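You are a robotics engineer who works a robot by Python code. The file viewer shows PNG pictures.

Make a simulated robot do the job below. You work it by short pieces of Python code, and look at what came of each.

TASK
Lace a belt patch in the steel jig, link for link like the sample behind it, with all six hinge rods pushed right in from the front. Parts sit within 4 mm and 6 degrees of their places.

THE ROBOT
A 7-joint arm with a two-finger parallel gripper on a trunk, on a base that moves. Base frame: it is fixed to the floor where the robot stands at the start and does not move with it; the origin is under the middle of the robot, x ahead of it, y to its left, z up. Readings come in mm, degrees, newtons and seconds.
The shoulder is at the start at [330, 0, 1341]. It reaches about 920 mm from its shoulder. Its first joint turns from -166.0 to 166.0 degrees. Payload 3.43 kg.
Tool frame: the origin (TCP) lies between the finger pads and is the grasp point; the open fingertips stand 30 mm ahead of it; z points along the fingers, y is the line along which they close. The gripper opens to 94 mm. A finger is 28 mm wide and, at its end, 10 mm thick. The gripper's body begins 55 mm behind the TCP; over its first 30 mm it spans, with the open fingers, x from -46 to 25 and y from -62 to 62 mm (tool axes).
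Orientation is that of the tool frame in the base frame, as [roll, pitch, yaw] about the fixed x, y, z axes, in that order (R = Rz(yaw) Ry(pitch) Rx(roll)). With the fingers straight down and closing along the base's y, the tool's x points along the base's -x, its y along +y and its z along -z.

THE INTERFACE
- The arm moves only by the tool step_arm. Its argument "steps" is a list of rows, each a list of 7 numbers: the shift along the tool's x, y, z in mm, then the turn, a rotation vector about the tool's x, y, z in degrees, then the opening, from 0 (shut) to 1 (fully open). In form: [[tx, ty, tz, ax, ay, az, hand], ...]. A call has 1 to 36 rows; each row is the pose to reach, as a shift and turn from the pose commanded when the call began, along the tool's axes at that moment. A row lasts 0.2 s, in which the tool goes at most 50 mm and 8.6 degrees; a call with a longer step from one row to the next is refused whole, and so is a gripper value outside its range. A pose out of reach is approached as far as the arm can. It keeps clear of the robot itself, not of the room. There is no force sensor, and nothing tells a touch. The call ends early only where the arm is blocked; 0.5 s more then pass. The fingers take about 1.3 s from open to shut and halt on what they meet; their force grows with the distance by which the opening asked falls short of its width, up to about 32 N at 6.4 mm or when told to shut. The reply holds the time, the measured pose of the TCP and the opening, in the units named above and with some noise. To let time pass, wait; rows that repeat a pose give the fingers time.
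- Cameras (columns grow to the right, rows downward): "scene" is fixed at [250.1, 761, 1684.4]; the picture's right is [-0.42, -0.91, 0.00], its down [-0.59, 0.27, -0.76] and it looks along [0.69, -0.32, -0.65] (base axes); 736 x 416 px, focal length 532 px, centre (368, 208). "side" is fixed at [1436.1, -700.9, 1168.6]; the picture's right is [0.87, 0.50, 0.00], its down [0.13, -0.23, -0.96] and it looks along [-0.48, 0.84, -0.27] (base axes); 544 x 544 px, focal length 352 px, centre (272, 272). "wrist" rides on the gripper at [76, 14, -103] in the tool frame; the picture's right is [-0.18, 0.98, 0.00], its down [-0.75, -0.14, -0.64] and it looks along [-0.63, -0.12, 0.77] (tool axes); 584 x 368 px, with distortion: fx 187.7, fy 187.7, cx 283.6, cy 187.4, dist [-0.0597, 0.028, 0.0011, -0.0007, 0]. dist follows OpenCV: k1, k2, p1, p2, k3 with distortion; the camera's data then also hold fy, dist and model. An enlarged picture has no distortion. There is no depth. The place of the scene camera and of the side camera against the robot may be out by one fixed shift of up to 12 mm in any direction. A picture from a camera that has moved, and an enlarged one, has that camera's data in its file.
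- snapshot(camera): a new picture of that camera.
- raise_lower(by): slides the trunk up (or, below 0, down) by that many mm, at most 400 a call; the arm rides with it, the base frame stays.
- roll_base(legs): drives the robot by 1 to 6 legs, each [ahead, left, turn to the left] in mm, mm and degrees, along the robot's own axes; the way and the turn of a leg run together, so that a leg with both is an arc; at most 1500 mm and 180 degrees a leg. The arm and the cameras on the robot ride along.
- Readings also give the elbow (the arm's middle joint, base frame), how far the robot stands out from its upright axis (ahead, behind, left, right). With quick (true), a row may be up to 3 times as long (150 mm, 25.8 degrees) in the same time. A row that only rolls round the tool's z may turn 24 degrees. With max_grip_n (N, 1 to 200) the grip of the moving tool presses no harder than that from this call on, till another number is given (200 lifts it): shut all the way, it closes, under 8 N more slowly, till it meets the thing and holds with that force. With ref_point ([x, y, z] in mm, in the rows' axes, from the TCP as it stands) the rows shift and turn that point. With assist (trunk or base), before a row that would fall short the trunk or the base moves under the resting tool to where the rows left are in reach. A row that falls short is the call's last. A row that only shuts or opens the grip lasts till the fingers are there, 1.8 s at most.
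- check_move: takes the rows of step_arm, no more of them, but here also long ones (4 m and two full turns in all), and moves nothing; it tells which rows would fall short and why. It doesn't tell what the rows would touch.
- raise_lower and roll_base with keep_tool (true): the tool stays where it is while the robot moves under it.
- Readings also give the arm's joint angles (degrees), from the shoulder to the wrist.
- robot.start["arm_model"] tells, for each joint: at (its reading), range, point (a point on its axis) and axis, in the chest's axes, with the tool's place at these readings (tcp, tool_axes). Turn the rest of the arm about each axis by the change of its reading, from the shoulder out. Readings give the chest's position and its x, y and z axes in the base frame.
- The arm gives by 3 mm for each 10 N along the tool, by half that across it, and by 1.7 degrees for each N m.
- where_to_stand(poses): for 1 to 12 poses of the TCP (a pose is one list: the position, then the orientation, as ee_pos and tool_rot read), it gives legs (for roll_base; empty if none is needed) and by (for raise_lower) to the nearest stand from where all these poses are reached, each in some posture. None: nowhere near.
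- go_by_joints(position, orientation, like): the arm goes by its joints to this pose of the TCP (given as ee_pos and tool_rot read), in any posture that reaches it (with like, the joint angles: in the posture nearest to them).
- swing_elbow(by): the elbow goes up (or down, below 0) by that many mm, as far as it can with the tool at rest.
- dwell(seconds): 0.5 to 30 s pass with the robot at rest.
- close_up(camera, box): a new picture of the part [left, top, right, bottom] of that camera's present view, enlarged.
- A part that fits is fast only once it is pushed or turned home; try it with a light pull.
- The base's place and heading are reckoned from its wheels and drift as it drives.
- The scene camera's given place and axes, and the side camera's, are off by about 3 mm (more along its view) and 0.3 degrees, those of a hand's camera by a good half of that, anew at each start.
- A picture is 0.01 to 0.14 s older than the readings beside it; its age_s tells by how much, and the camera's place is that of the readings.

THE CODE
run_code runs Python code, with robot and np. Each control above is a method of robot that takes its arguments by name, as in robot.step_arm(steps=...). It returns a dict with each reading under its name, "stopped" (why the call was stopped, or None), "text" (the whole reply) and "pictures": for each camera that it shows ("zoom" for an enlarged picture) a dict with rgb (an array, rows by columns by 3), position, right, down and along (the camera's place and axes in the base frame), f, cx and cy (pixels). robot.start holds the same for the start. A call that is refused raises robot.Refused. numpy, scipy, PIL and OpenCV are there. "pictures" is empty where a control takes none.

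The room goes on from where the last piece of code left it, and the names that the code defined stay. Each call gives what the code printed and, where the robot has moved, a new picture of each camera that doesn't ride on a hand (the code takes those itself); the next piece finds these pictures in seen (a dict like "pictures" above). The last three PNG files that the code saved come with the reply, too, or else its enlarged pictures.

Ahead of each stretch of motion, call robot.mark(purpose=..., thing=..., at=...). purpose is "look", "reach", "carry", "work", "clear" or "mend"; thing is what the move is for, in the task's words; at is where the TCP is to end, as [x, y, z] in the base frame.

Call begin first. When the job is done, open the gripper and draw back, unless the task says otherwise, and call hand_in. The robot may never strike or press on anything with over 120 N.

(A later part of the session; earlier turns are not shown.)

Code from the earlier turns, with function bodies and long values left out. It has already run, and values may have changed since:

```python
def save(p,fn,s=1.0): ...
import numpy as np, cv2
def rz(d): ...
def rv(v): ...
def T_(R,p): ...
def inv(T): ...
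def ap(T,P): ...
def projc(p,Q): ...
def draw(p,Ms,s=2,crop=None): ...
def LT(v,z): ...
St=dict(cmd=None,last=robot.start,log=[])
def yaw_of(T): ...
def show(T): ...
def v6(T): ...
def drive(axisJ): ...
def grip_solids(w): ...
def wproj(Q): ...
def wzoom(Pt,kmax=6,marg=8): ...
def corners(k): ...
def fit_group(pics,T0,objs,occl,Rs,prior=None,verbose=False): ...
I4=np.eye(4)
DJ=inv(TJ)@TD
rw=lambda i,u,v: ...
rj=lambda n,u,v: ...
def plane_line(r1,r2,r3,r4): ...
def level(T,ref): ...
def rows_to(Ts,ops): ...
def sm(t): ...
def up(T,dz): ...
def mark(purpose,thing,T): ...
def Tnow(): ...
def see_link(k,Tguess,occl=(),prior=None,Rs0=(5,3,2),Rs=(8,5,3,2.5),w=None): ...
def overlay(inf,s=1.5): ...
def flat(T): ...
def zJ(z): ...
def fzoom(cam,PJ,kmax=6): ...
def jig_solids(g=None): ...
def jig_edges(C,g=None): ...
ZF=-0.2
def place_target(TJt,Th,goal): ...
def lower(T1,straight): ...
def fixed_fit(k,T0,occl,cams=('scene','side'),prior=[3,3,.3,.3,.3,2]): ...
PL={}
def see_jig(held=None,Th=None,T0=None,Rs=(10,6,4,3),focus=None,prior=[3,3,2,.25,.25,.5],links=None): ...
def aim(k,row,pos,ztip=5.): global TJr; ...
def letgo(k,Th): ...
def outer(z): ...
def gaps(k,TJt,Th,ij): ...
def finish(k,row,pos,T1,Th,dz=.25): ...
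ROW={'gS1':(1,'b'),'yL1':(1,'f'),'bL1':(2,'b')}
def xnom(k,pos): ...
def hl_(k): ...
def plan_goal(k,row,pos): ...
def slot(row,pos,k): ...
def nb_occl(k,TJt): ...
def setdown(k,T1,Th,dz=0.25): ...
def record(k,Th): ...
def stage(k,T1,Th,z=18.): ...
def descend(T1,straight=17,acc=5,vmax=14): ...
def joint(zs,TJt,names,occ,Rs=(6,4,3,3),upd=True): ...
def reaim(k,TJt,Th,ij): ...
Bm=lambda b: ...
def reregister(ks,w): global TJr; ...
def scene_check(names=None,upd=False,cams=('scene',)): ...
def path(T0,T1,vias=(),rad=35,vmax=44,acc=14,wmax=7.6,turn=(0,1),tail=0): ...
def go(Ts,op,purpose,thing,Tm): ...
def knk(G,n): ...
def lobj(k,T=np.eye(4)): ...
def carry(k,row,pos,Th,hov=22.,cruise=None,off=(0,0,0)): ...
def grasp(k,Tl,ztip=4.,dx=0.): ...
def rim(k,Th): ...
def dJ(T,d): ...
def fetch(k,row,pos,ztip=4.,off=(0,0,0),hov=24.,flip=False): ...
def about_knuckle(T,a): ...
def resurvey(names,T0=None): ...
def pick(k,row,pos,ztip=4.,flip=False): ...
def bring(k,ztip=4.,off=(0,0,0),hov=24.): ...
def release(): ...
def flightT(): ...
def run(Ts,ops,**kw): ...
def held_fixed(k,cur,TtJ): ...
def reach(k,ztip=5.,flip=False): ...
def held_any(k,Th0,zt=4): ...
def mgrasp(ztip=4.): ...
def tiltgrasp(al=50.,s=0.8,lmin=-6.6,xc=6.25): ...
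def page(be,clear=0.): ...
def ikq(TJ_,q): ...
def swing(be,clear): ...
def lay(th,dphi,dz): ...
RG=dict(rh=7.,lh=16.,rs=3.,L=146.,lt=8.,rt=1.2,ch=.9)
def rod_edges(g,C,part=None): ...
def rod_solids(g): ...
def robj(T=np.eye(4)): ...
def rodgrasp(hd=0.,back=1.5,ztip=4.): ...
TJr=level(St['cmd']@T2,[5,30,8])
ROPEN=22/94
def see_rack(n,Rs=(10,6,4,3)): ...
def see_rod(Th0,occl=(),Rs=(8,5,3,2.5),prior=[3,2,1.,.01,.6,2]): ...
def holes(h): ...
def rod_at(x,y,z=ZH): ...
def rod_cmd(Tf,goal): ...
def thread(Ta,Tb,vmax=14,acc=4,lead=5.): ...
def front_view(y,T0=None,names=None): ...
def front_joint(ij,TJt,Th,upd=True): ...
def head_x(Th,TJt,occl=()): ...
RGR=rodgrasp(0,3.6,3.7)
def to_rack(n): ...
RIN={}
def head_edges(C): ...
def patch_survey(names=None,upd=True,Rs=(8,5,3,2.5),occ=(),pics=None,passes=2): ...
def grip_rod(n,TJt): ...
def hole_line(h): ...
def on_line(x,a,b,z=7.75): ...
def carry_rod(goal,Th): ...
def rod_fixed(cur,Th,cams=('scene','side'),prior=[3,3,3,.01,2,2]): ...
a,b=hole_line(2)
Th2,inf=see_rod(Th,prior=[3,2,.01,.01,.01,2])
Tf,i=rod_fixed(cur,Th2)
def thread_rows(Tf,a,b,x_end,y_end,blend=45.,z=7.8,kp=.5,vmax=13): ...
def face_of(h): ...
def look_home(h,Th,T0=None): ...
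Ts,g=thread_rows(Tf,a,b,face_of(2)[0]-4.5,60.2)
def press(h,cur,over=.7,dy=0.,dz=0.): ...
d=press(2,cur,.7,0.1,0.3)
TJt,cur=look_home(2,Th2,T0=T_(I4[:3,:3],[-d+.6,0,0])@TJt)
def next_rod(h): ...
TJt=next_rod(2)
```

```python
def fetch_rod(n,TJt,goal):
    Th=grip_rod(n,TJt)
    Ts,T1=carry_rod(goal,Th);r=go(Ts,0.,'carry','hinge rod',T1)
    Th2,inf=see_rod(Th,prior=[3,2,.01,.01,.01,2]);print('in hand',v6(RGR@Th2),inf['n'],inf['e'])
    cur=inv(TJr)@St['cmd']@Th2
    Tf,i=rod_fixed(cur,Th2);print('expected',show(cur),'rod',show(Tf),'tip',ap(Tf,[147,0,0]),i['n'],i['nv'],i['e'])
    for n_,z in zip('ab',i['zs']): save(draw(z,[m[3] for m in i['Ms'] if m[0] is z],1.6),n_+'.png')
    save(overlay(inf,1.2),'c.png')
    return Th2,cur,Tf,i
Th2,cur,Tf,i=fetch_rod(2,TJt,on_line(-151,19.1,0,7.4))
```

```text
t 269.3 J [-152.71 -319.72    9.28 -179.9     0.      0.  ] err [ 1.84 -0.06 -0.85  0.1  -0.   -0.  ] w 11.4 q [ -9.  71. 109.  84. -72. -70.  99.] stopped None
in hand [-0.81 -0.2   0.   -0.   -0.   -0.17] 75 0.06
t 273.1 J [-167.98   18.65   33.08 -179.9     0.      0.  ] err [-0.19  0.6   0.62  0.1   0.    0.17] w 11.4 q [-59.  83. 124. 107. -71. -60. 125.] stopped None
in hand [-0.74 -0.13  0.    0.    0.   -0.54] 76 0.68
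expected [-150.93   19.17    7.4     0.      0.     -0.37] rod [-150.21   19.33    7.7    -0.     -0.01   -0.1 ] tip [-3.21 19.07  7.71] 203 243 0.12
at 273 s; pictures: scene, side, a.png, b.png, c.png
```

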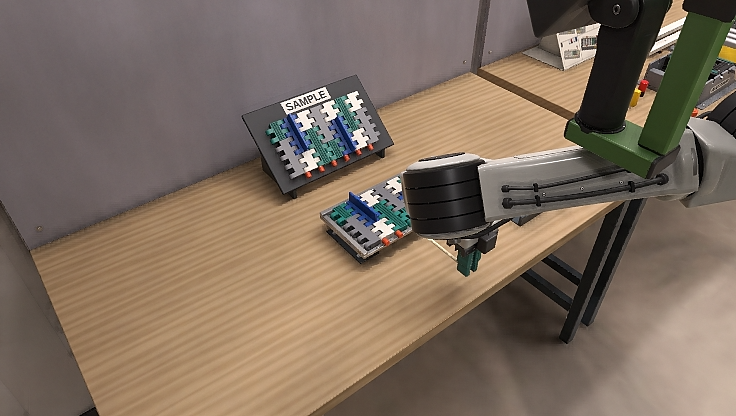

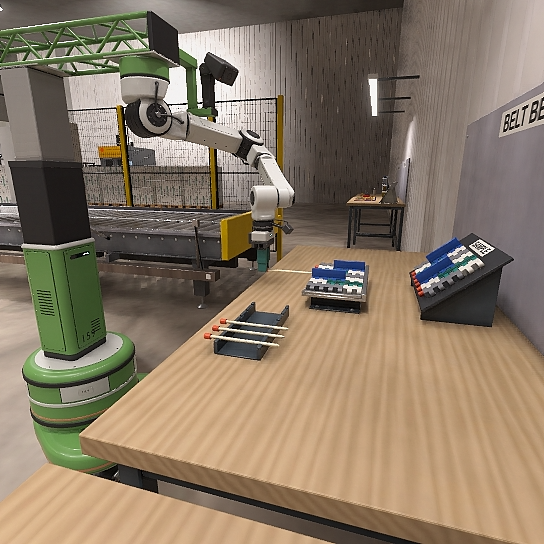

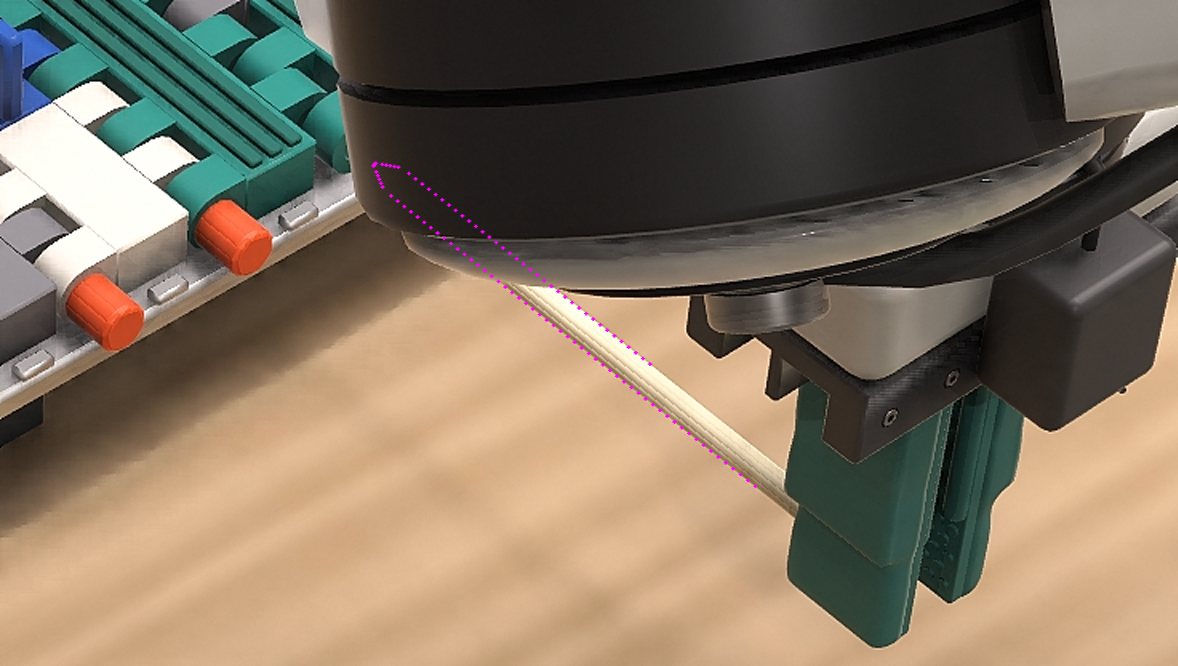

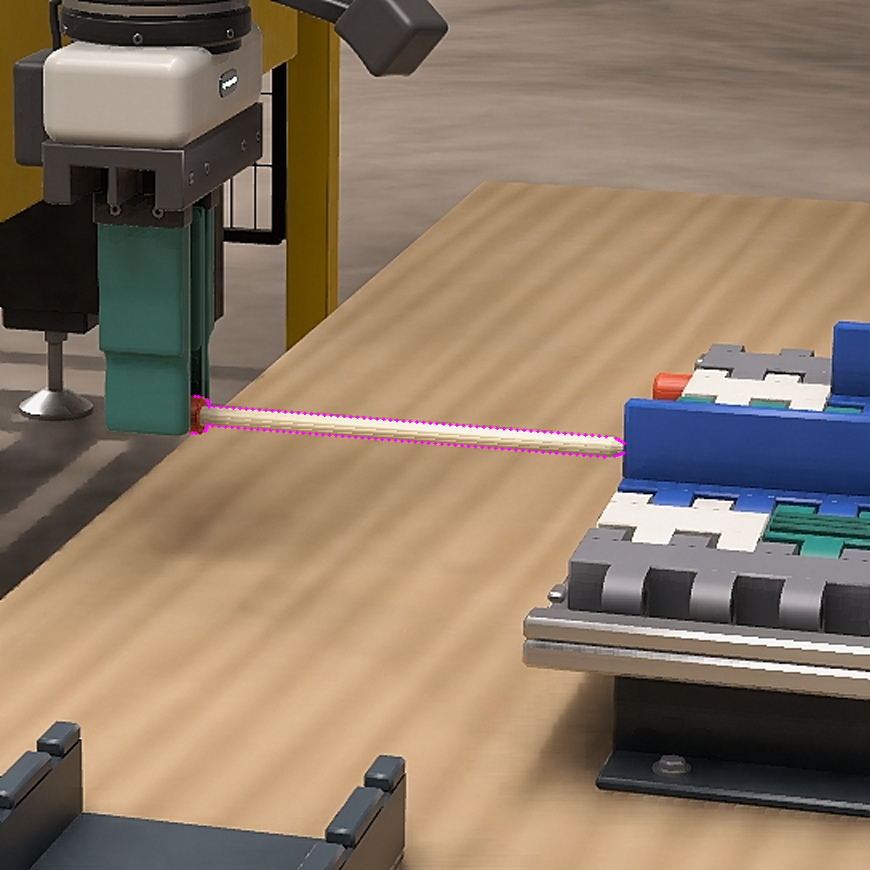

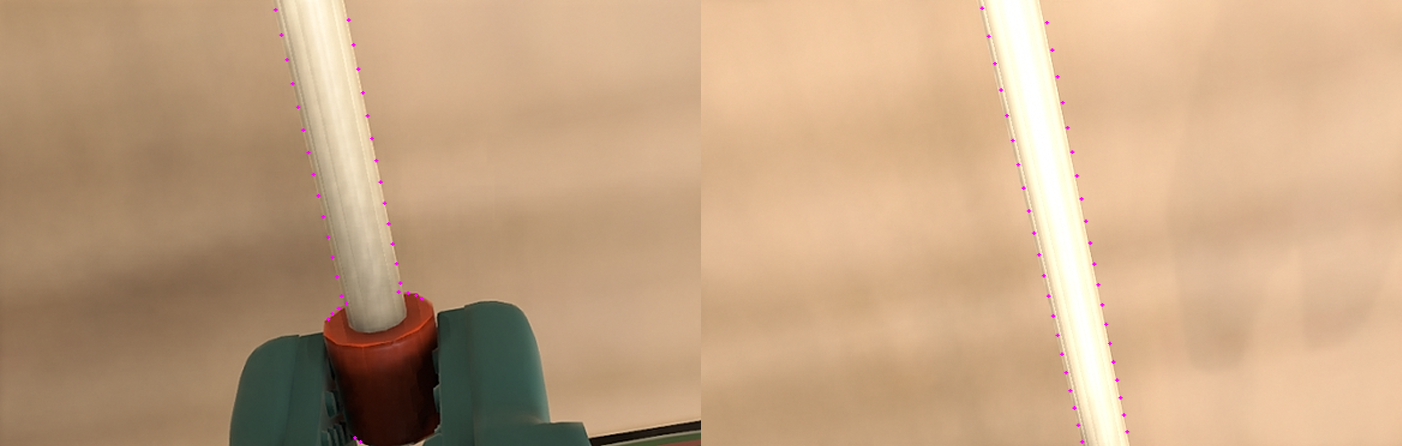

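```python
def thread_rows(Tf,a,b,x_end,y_end=None,y0=0.,blend=45.,z=7.8,kp=.5,vmax=13,slow=0):
    "rows that thread the rod (measured pose Tf) along y=a+b*x; y0: offset at the first knuckle; ends with the shoulder at x_end,y_end"
    p=show(Tf);Tm=T_(rz(p[5])@rv([0,p[4]*kp,0]),Tf[:3,3])
    x0=Tf[0,3];L=x_end-x0;ss=np.linspace(0,L,800);ds=ss[1]
    v=np.minimum.reduce([np.full(800,float(vmax)),np.sqrt(.25+6*ss),np.sqrt(.25+6*(L-ss)),np.sqrt(36+6*np.maximum(ss-slow,0)) if slow else np.full(800,99.)])
    t=np.r_[0,np.cumsum(2*ds/(v[1:]+v[:-1]))];xs=x0+np.interp(np.linspace(0,t[-1],int(np.ceil(t[-1]))+1)[1:],t,ss)
    dy=0 if y_end is None else y_end-(a+b*x_end);Ts=[]
    for x in xs:
        u=float(sm(np.clip((x-(x_end-blend))/blend,0,1)))*dy;w_=y0*(1-float(sm(np.clip((x+147-6)/13,0,1))))
        g=T_(rz(np.degrees(np.arctan(b-u/147))),[x,a+b*x+u+w_,z]);Ts.append(rod_cmd(Tm,g))
    return Ts,g
Ts,g=thread_rows(Tf,20.4,0.003,face_of(3)[0]-4.,y0=-1.1,slow=26)
r=go(Ts,0.,'work','hinge rod',Ts[-1])
PL['gS2']=LT([29.5,-0.1,.3],ZF);PL['yL3']=LT([104.1,.3,.3],ZF)
TJt,cur=look_home(3,Th2)
```

```text
t 277.0 J [ -15.63   20.28   32.78 -179.9    -0.1     0.5 ] err [ 1.2  -0.03  1.02  0.1   0.1  -0.05] w 11.4 q [-46.  80. 115.  77. -85. -63. 146.] stopped None
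joint e 0.3 jig pts 11 frame change [-0.06  0.02  0.55 -0.45 -0.01  0.07]
   bL1 [103.58  81.87   3.17] change [-0.73  0.46  2.61] 39
   wS2 [30.41 79.43  0.25] change [ 0.26 -1.21 -0.38] 97
   gL1 [55.34 40.62  0.03] change [ 0.17 -0.54  0.19] 365
   yL3 [104.49   0.33  -0.48] change [ 0.39  0.03 -0.78] 66
   gS2 [30.09  0.39 -0.61] change [ 0.59  0.49 -0.91] 272
   bL2 [ 54.47 -40.41   2.  ] change [ 0.17 -0.41  0.74] 143
head in hand [-0.86 -0.13 -0.  ] rod in J [ 0.25 20.19  8.14  0.24  0.   -0.34] face [ 6.   20.64  7.7 ] by cmd [-0.09 20.24  7.5 ]
at 277 s; pictures: scene, side, a.png, b.png
```

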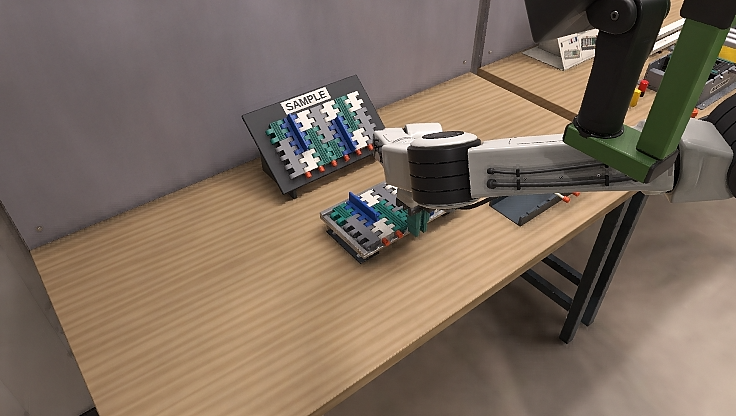

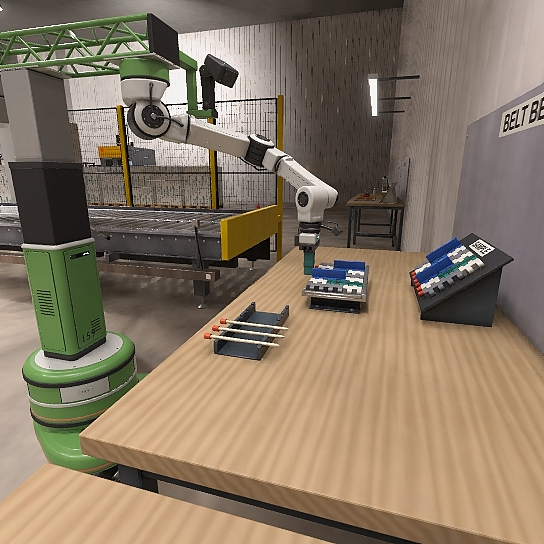

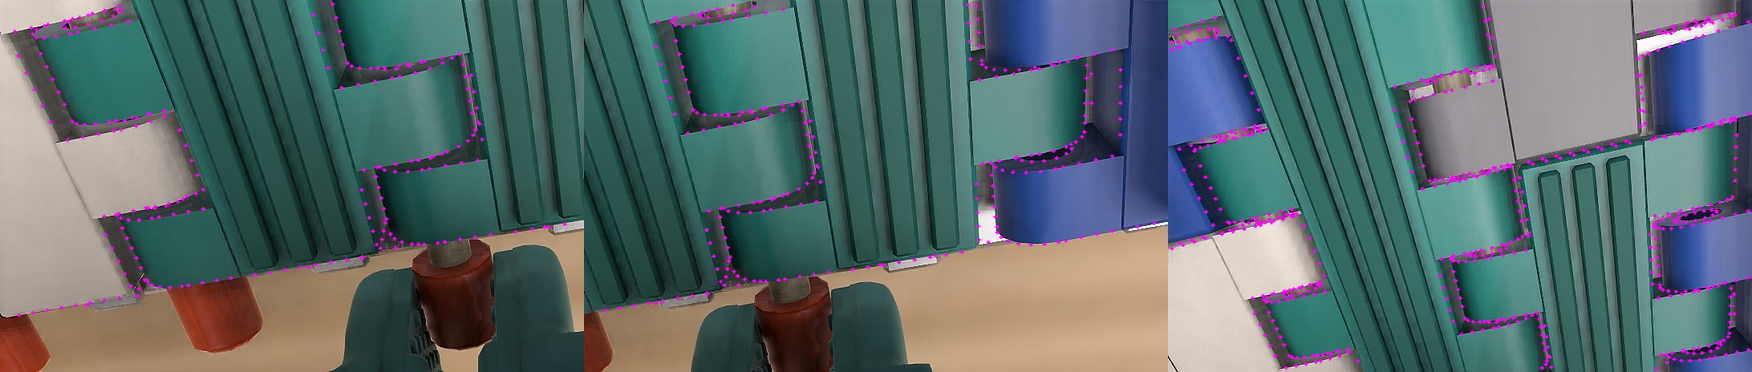

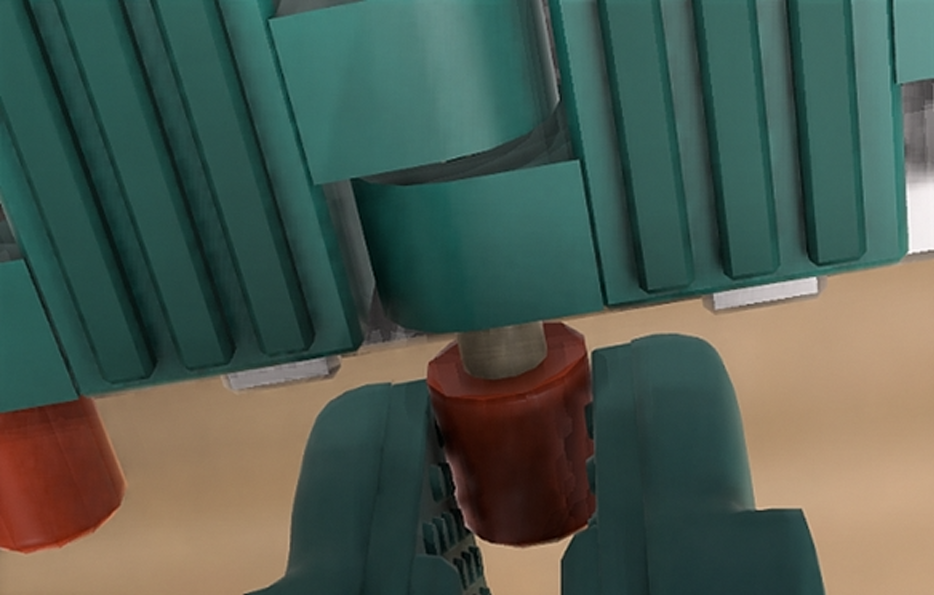

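```python
PL['bL1']=LT([104.31,81.41,.56],ZF);PL['wS2']=LT([30.14,80.64,.63],ZF)
def look_home(h,Th,T0=None):
    y=140-40*h
    TJt,ij=front_view(y,T0=T0);keep={j:PL[j].copy() for j in PL if ROW[j][0] not in(h,h+1) or ROW[j][1]=='b'}
    occ=[(I4,grip_solids(St['last']['grip_width'])),(Th,rod_solids(RG))]
    TJt,Ms=joint(ij['zs'],TJt,ij['names'],occ,Rs=(12,8,5,3));PL.update(keep)
    Th1,ih=head_x(Th,TJt);cur=inv(TJt)@Th1
    print('head in hand',v6(RGR@Th1)[:3],'rod in J',show(cur),'face',face_of(h),'by cmd',show(inv(TJr)@St['cmd']@Th1)[:3])
    save(np.hstack([draw(z,[m[2] for m in Ms if m[0] is z],1) for z in ij['zs']]),'a.png');save(ih['zs'][0],'b.png',1.6)
    return TJt,cur
d=press(3,cur,.6,-0.2,0.)
TJt,cur=look_home(3,Th2,T0=T_(I4[:3,:3],[-d+.5,0,0])@TJt)
```

```text
t 278.0 J [  -9.93   17.87   33.78 -179.9     0.      0.6 ] err [ 0.52  2.18  0.02  0.1   0.   -0.15] w 11.4 q [-45.  79. 115.  75. -85. -64. 147.] stopped None
joint e 0.22 jig pts 2 frame change [-0.02  0.13 -0.05  0.19 -0.19 -0.22]
   bL1 [104.5   80.33   0.99] change [ 0.19 -1.08  0.43] 41
   wS2 [30.25 79.41  0.35] change [ 0.11 -1.23 -0.28] 91
   gL1 [55.22 40.48  0.23] change [-0.11 -0.14  0.2 ] 374
   yL3 [104.6    0.63  -0.18] change [0.1 0.3 0.3] 84
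   gS2 [30.22  0.44 -0.51] change [0.13 0.05 0.1 ] 243
   bL2 [ 54.2  -41.24   1.  ] change [-0.27 -0.83 -1.  ] 168
head in hand [-0.79 -0.13 -0.  ] rod in J [ 6.5  20.17  7.74 -0.12  0.09 -0.12] face [ 6.1  20.66  7.7 ] by cmd [ 6.34 20.04  7.5 ]
at 278 s; pictures: scene, side, a.png, b.png
```

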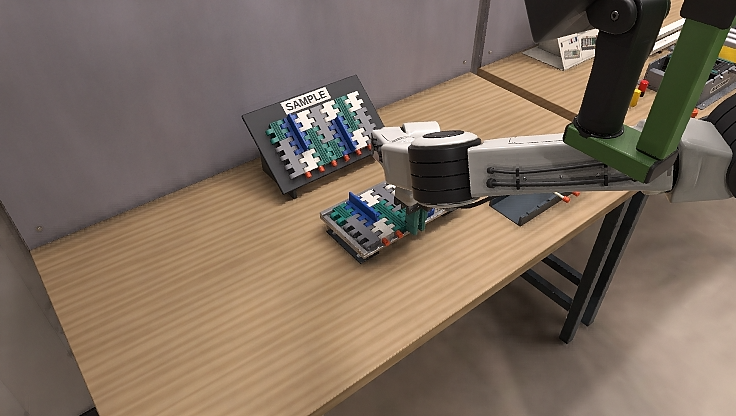

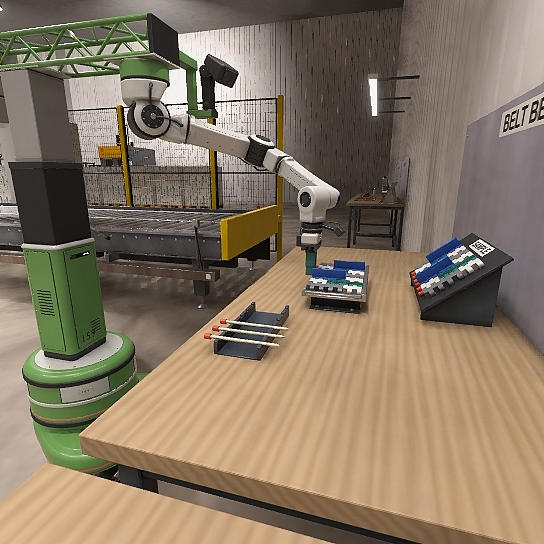

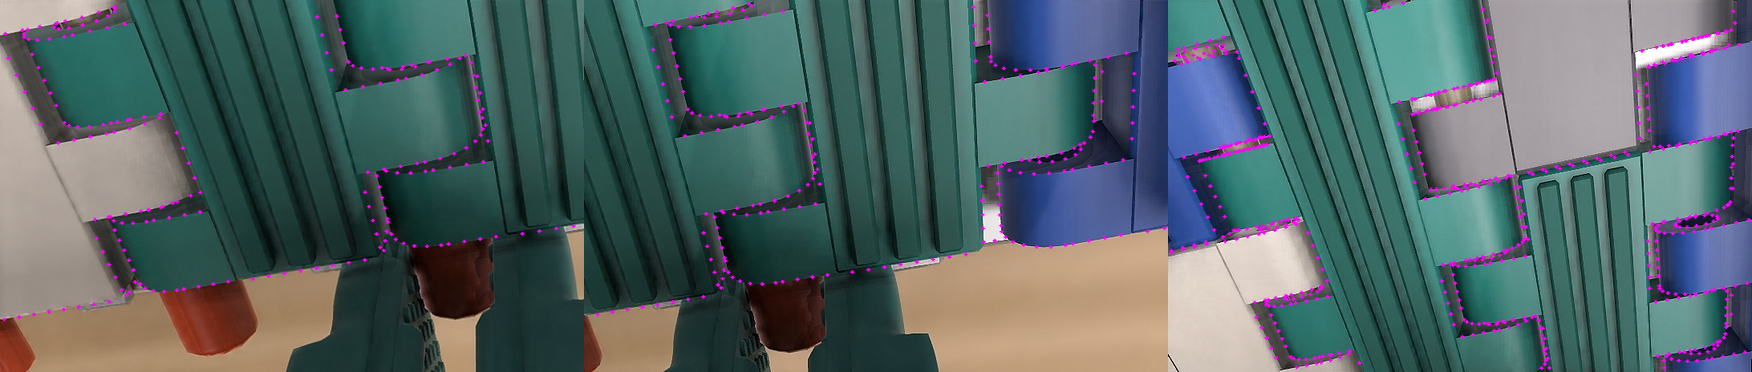

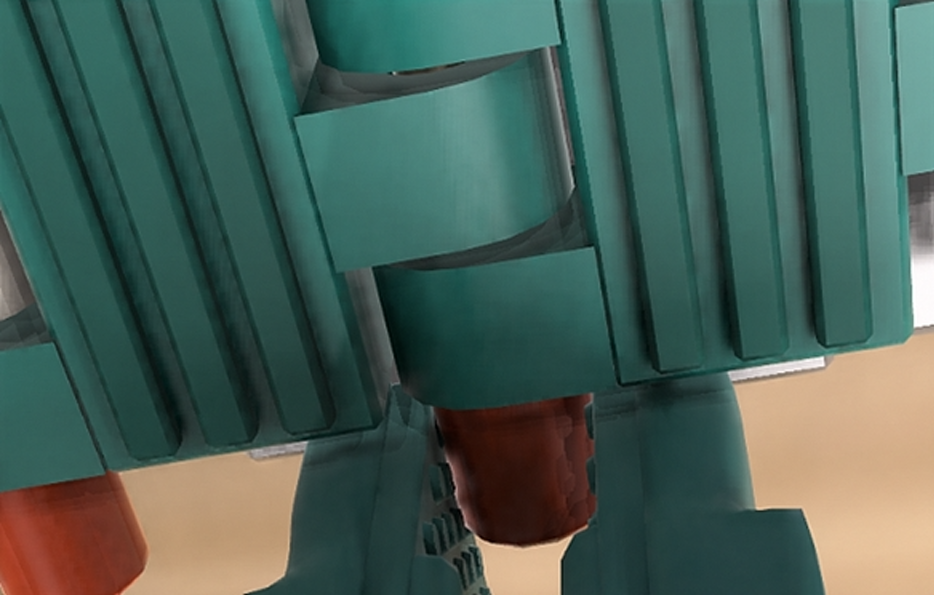

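```python
TJt=next_rod(3)
```

```text
t 278.7 J [  -9.62   17.9    33.38 -179.9     0.      0.5 ] err [ 0.84  2.15  0.42  0.1   0.   -0.05] w 22.7 q [-45.  79. 115.  75. -85. -64. 147.] stopped None
t 282.4 J [-153.04 -359.36   30.98 -179.8     0.2     0.  ] err [ 0.54  0.26  0.35  0.2  -0.2  -0.  ] w 22.7 q [ -2.  73. 108.  80. -76. -70.  98.] stopped None
rod from the grasp [-1.66  0.85 22.66 -0.02  0.06  0.05] shift [-1.63 -0.87 -0.64 -0.02 -0.06 -0.05] 410 414 0.11
gS1 (1, 'b') [129.35 121.07   0.2 ] was [129.35 121.07   0.19] 345 0.27
yL1 (1, 'f') [ 54.87 119.99   0.52] was [ 54.86 119.9    0.63] 701 0.24
bL1 (2, 'b') [104.31  81.41   0.54] was [104.31  81.41   0.56] 473 0.33
wS2 (2, 'f') [30.12 80.79  0.4 ] was [30.14 80.64  0.63] 331 0.28
wS1 (3, 'b') [129.37  41.83  -0.19] was [129.36  41.81  -0.19] 279 0.31
gL1 (3, 'f') [55.1  41.54  0.06] was [55.22 40.48  0.23] 633 0.31
yL3 (4, 'b') [104.48   1.77  -0.22] was [104.49   0.33  -0.48] 596 0.27
gS2 (4, 'f') [30.16  1.48 -0.57] was [30.22  0.44 -0.51] 437 0.35
wS4 (5, 'b') [129.   -40.58  -0.18] was [129.   -40.58  -0.18] 252 0.28
bL2 (5, 'f') [ 54.29 -40.     1.26] was [ 54.47 -40.41   2.  ] 555 0.31
gL2 (6, 'b') [104.3  -79.71  -0.27] was [104.3  -79.71  -0.27] 408 0.33
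wS3 (6, 'f') [ 29.96 -80.03   0.36] was [ 29.96 -80.05   0.34] 360 0.32
wS5 (7, 'b') [ 128.59 -120.19    0.36] was [ 128.59 -120.19    0.37] 241 0.27
yL2 (7, 'f') [  53.98 -118.91    0.22] was [  53.98 -118.92    0.21] 624 0.22
rod 1 [  5.66 100.21   7.2 ] face [  5.69 100.62   7.7 ] gap 0.02 76 0.16
rod 2 [ 6.08 60.92  7.2 ] face [ 5.78 61.49  7.7 ] gap -0.29 80 0.12
rod 3 [ 6.18 20.88  7.2 ] face [ 6.06 21.72  7.7 ] gap -0.12 113 0.13
4 [(10, -21.0), (24, -18.5), (35, -20.4), (49, -18.7), (60, -19.9), (73, -18.1), (85, -19.3), (98, -18.2), (110, -20.5), (123, -18.3), (135, -20.6), (148, -18.4)]
at 282 s; pictures: scene, side, a.png, b.png
```

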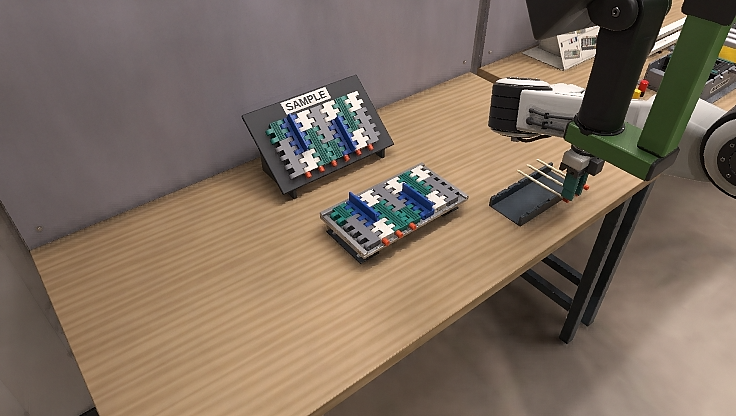

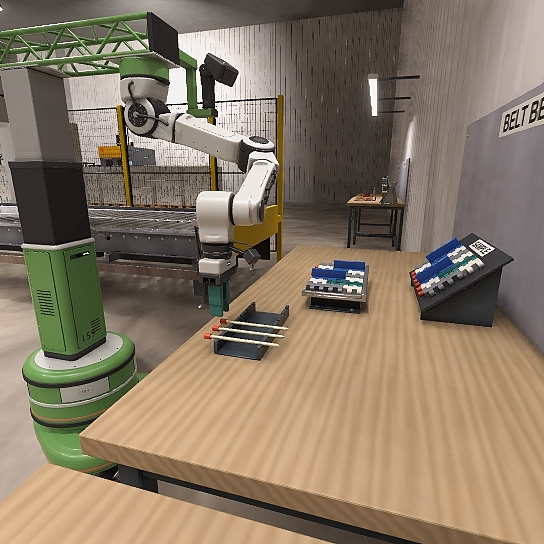

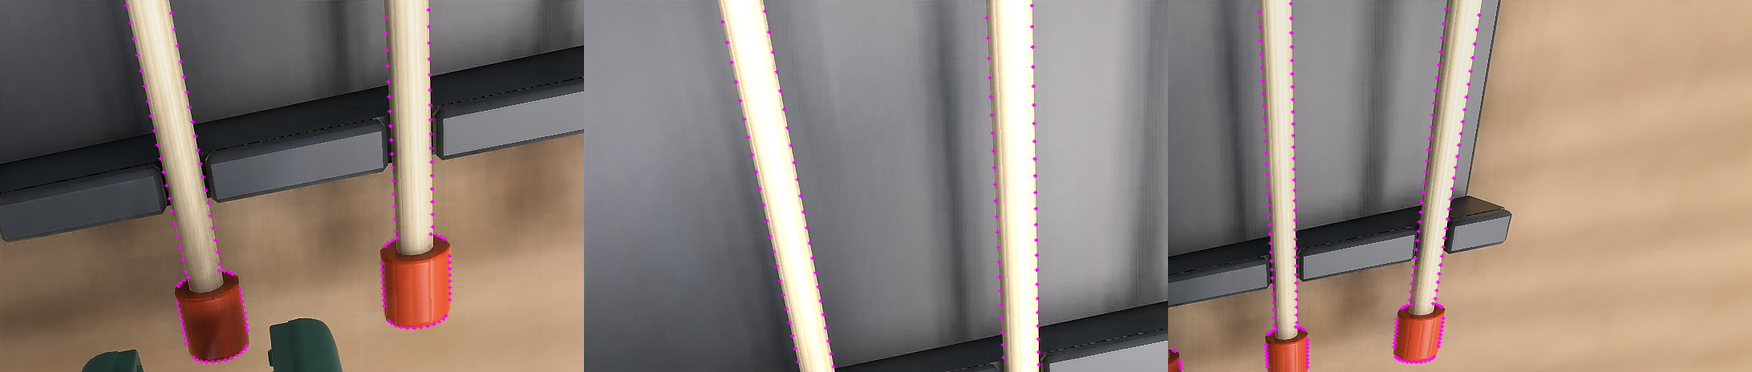

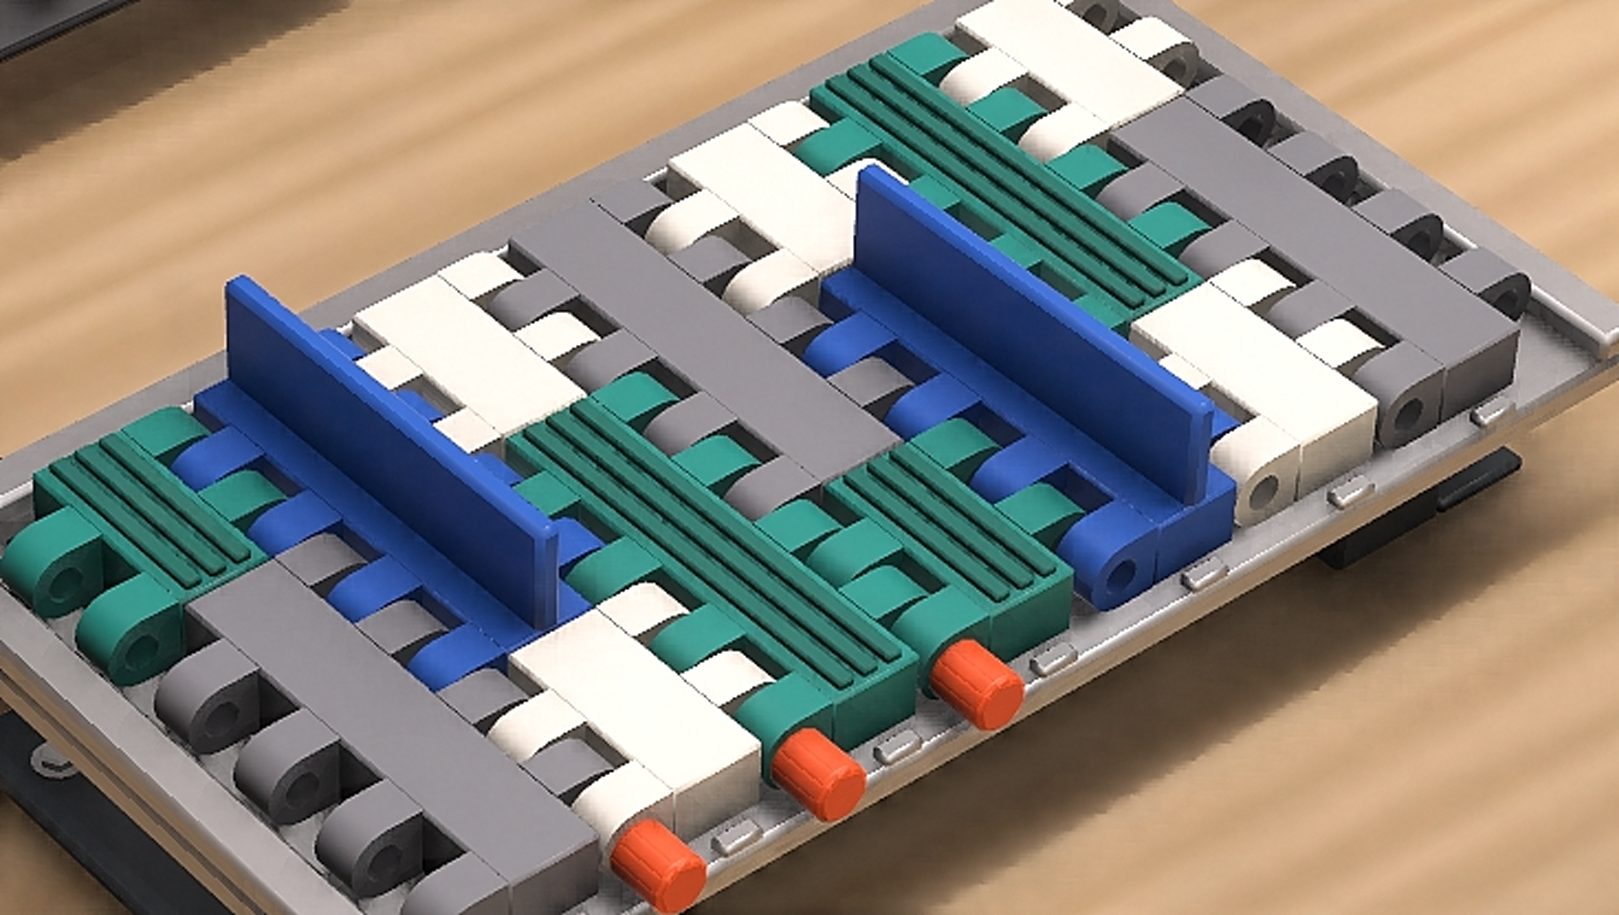

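```python
Th2,cur,Tf,i=fetch_rod(3,TJt,on_line(-151,-20.4,0,7.4))
```

```text
t 284.3 J [-155.01 -359.39    8.98 -179.8     0.3     0.  ] err [ 0.23 -0.55 -0.31  0.2  -0.3  -0.  ] w 11.6 q [ -1.  72. 110.  78. -75. -68.  98.] stopped None
in hand [ 0.63 -0.15  0.   -0.   -0.   -0.16] 80 0.18
t 287.9 J [-168.36  -21.17   33.78 -179.9     0.1     0.  ] err [ 0.87  0.87 -0.09  0.1  -0.1   0.16] w 11.6 q [-50.  87. 127. 108. -73. -57. 116.] stopped None
in hand [ 0.65 -0.19  0.   -0.   -0.   -0.16] 77 0.33
expected [-150.98  -20.44    7.4     0.     -0.      0.  ] rod [-149.62  -20.37    8.21    0.     -0.06   -0.04] tip [ -2.62 -20.48   8.36] 254 254 0.12
at 288 s; pictures: scene, side, a.png, b.png, c.png
```

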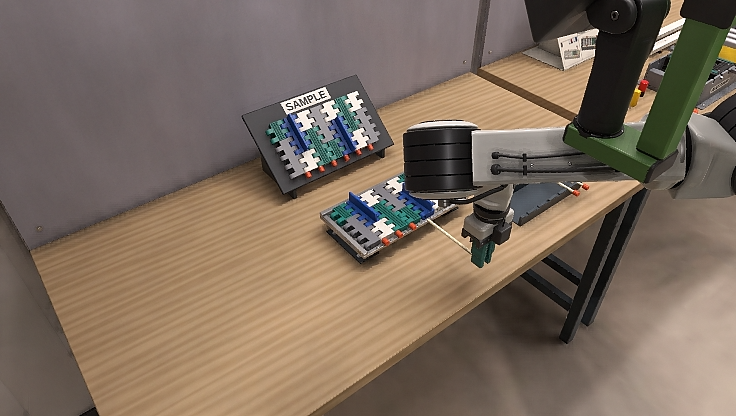

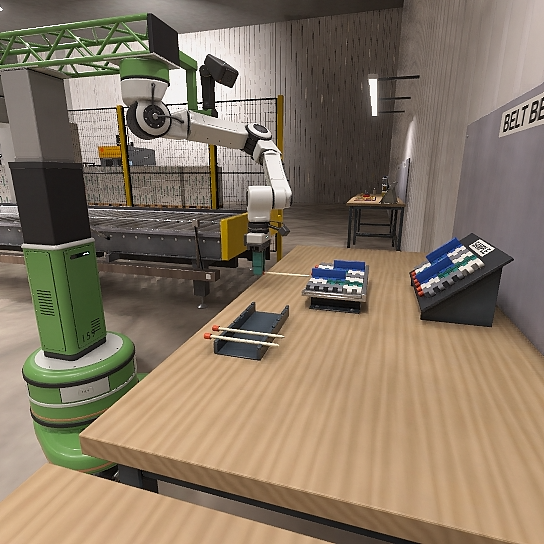

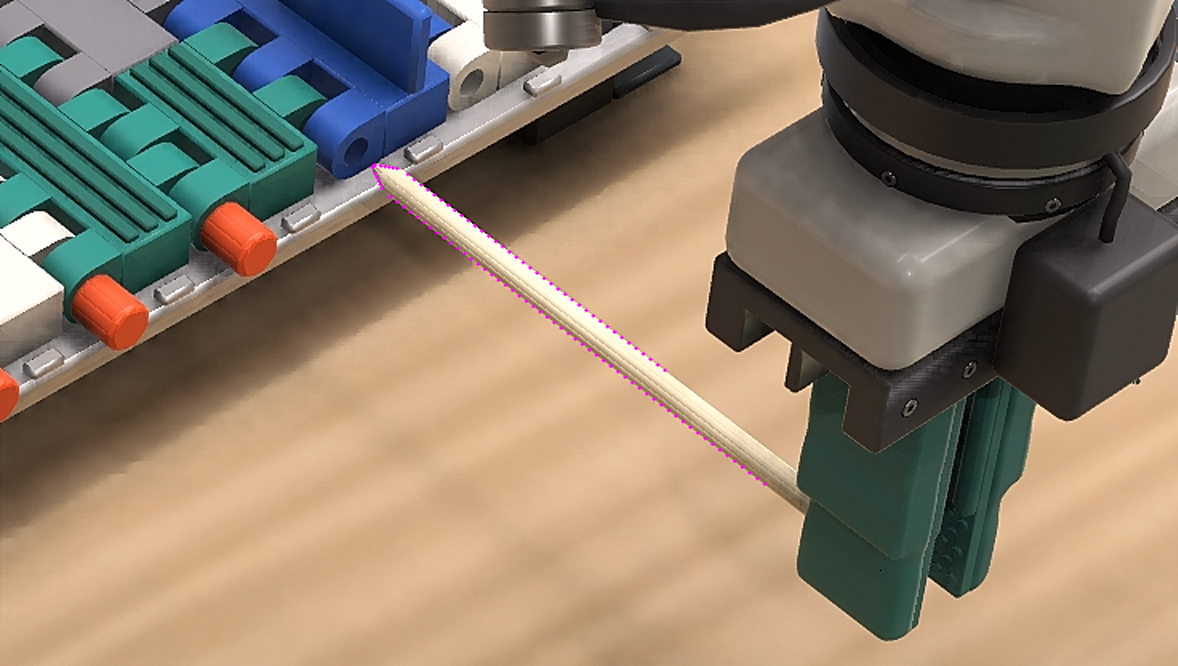

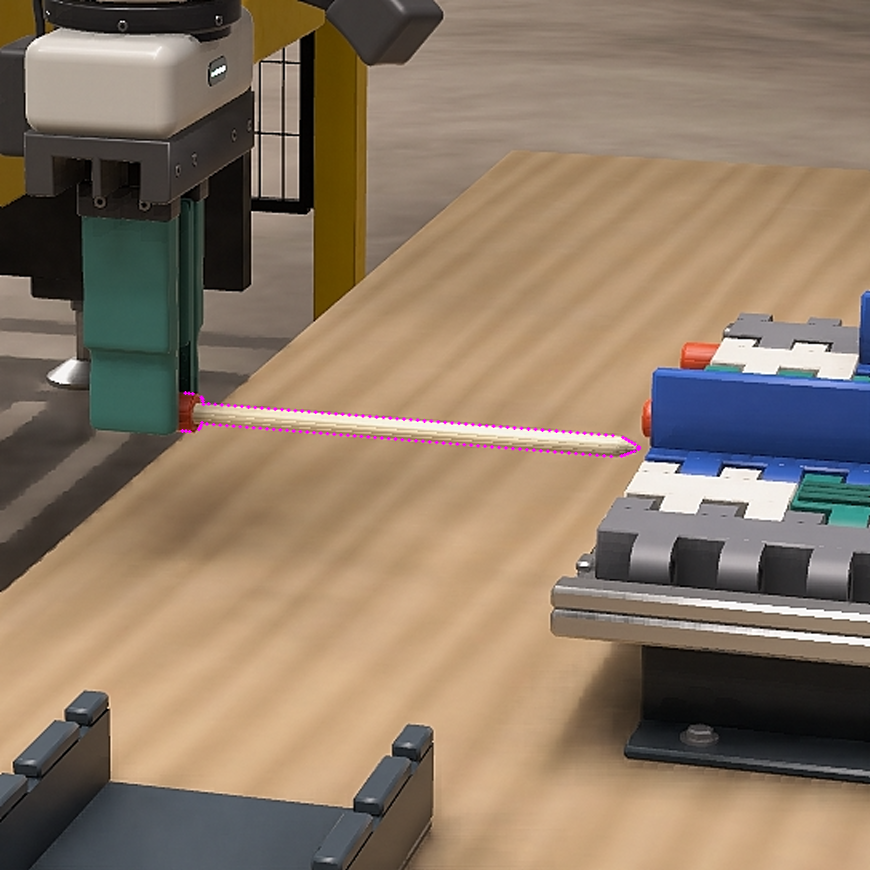

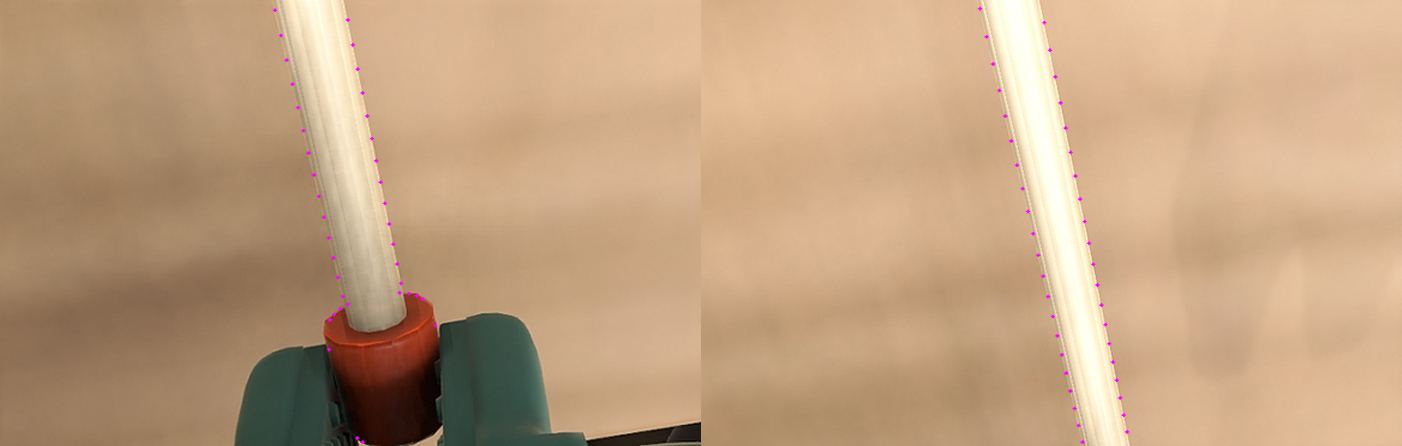

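```python
Ts,g=thread_rows(Tf,-19.95,0.0,7.0,y0=-.4,slow=24,kp=1.)
r=go(Ts,0.,'work','hinge rod',Ts[-1])
PL['bL2']=LT([55.0,-39.7,.2],ZF);PL['gS2']=LT([30.2,.6,-.2],ZF)
TJt,cur=look_home(4,Th2)
```

```text
t 291.9 J [ -12.94  -20.91   32.48 -179.9     0.1     0.  ] err [-0.36  1.01  0.82  0.1  -0.04  0.2 ] w 11.6 q [-40.  82. 120.  76. -89. -60. 142.] stopped None
joint e 0.24 jig pts 3 frame change [ 0.19 -0.15  0.14  0.25 -0.19  0.18]
   gL1 [55.16 41.27  0.05] change [ 0.06 -0.27 -0.01] 132
   yL3 [104.52   0.4    0.42] change [ 0.04 -1.38  0.64] 90
   gS2 [30.05  0.21  0.  ] change [-0.15 -0.39  0.2 ] 283
   bL2 [ 54.71 -39.71  -0.05] change [-0.29 -0.01 -0.25] 402
   gL2 [104.63 -79.13  -0.29] change [ 0.32  0.58 -0.02] 21
   wS3 [ 30.15 -80.75   0.63] change [ 0.19 -0.72  0.26] 106
head in hand [ 0.69 -0.18  0.  ] rod in J [  5.62 -19.84   7.71  -0.21   0.19   0.02] face [  5.43 -19.67   7.7 ] by cmd [  5.69 -20.02   6.99]
at 292 s; pictures: scene, side, a.png, b.png
```

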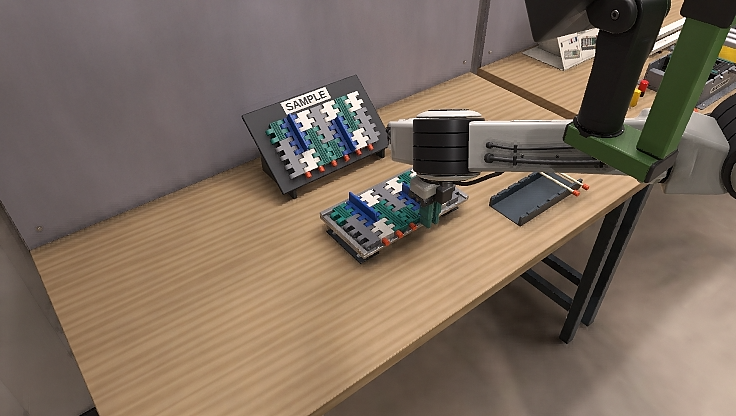

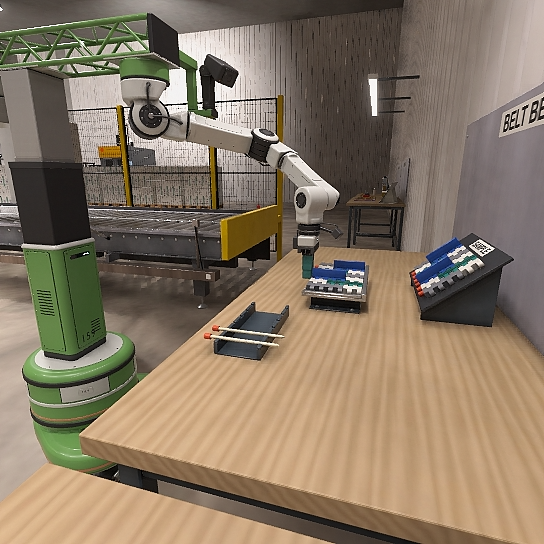

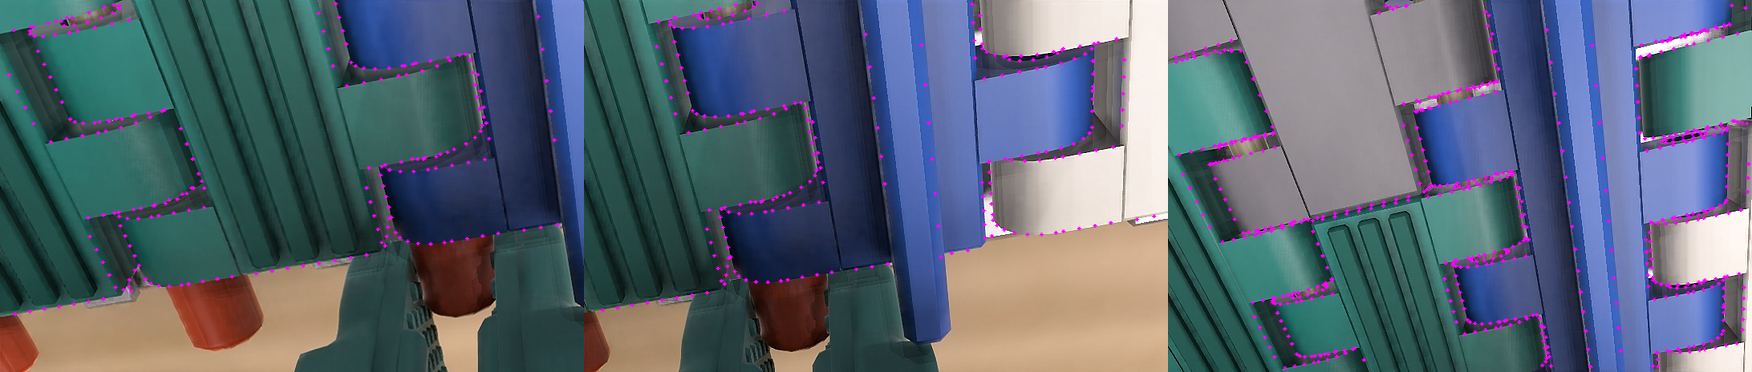

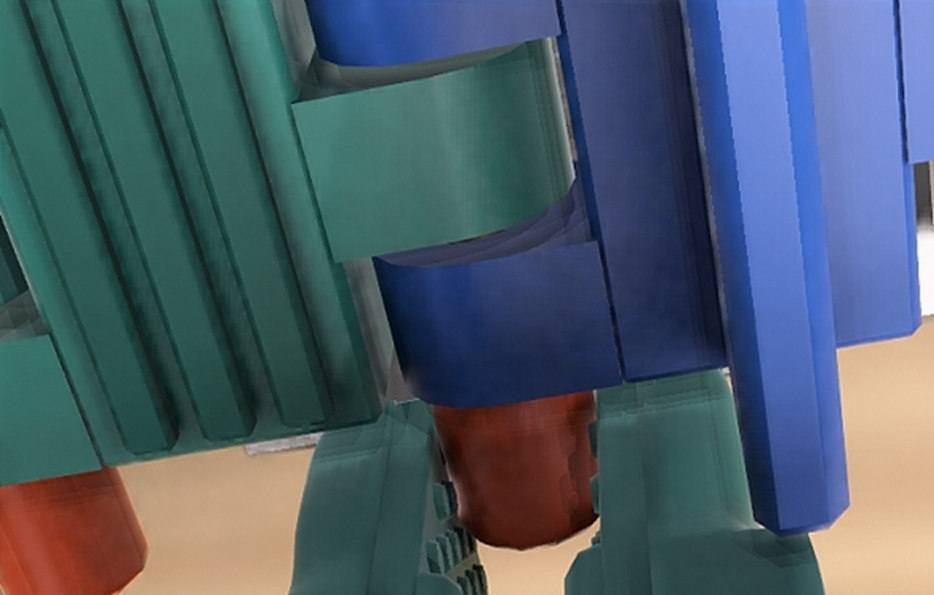

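```python
z=fzoom('side',np.array([[-30,-30,0],[30,-30,50]]));save(z,'a.png',2)
TtJ=inv(TJt)
for P in ([14,18,28],[14,18,3],[15,22,-3],[16,22,-10]):
    print(P,np.round(ap(TtJ,P),1),np.round(projc(z,ap(inv(DJ),ap(TtJ,[P])))*2))
print(np.round(projc(z,ap(inv(DJ),ap(PL['bL2'],[[-49.5,-2.5,41],[-49.5,2.5,41],[-49.5,-2.5,17]])))*2))
```

```text
[14, 18, 28] [  1.4 -37.7   6.1] [[540. 626.]]
[14, 18, 3] [  1.5 -37.6  31.1] [[544. 530.]]
[15, 22, -3] [  2.5 -41.6  37.1] [[546. 511.]]
[16, 22, -10] [  3.5 -41.5  44.1] [[551. 484.]]
[[557. 498.]
 [560. 493.]
 [554. 591.]]
at 292 s; pictures: a.png
```

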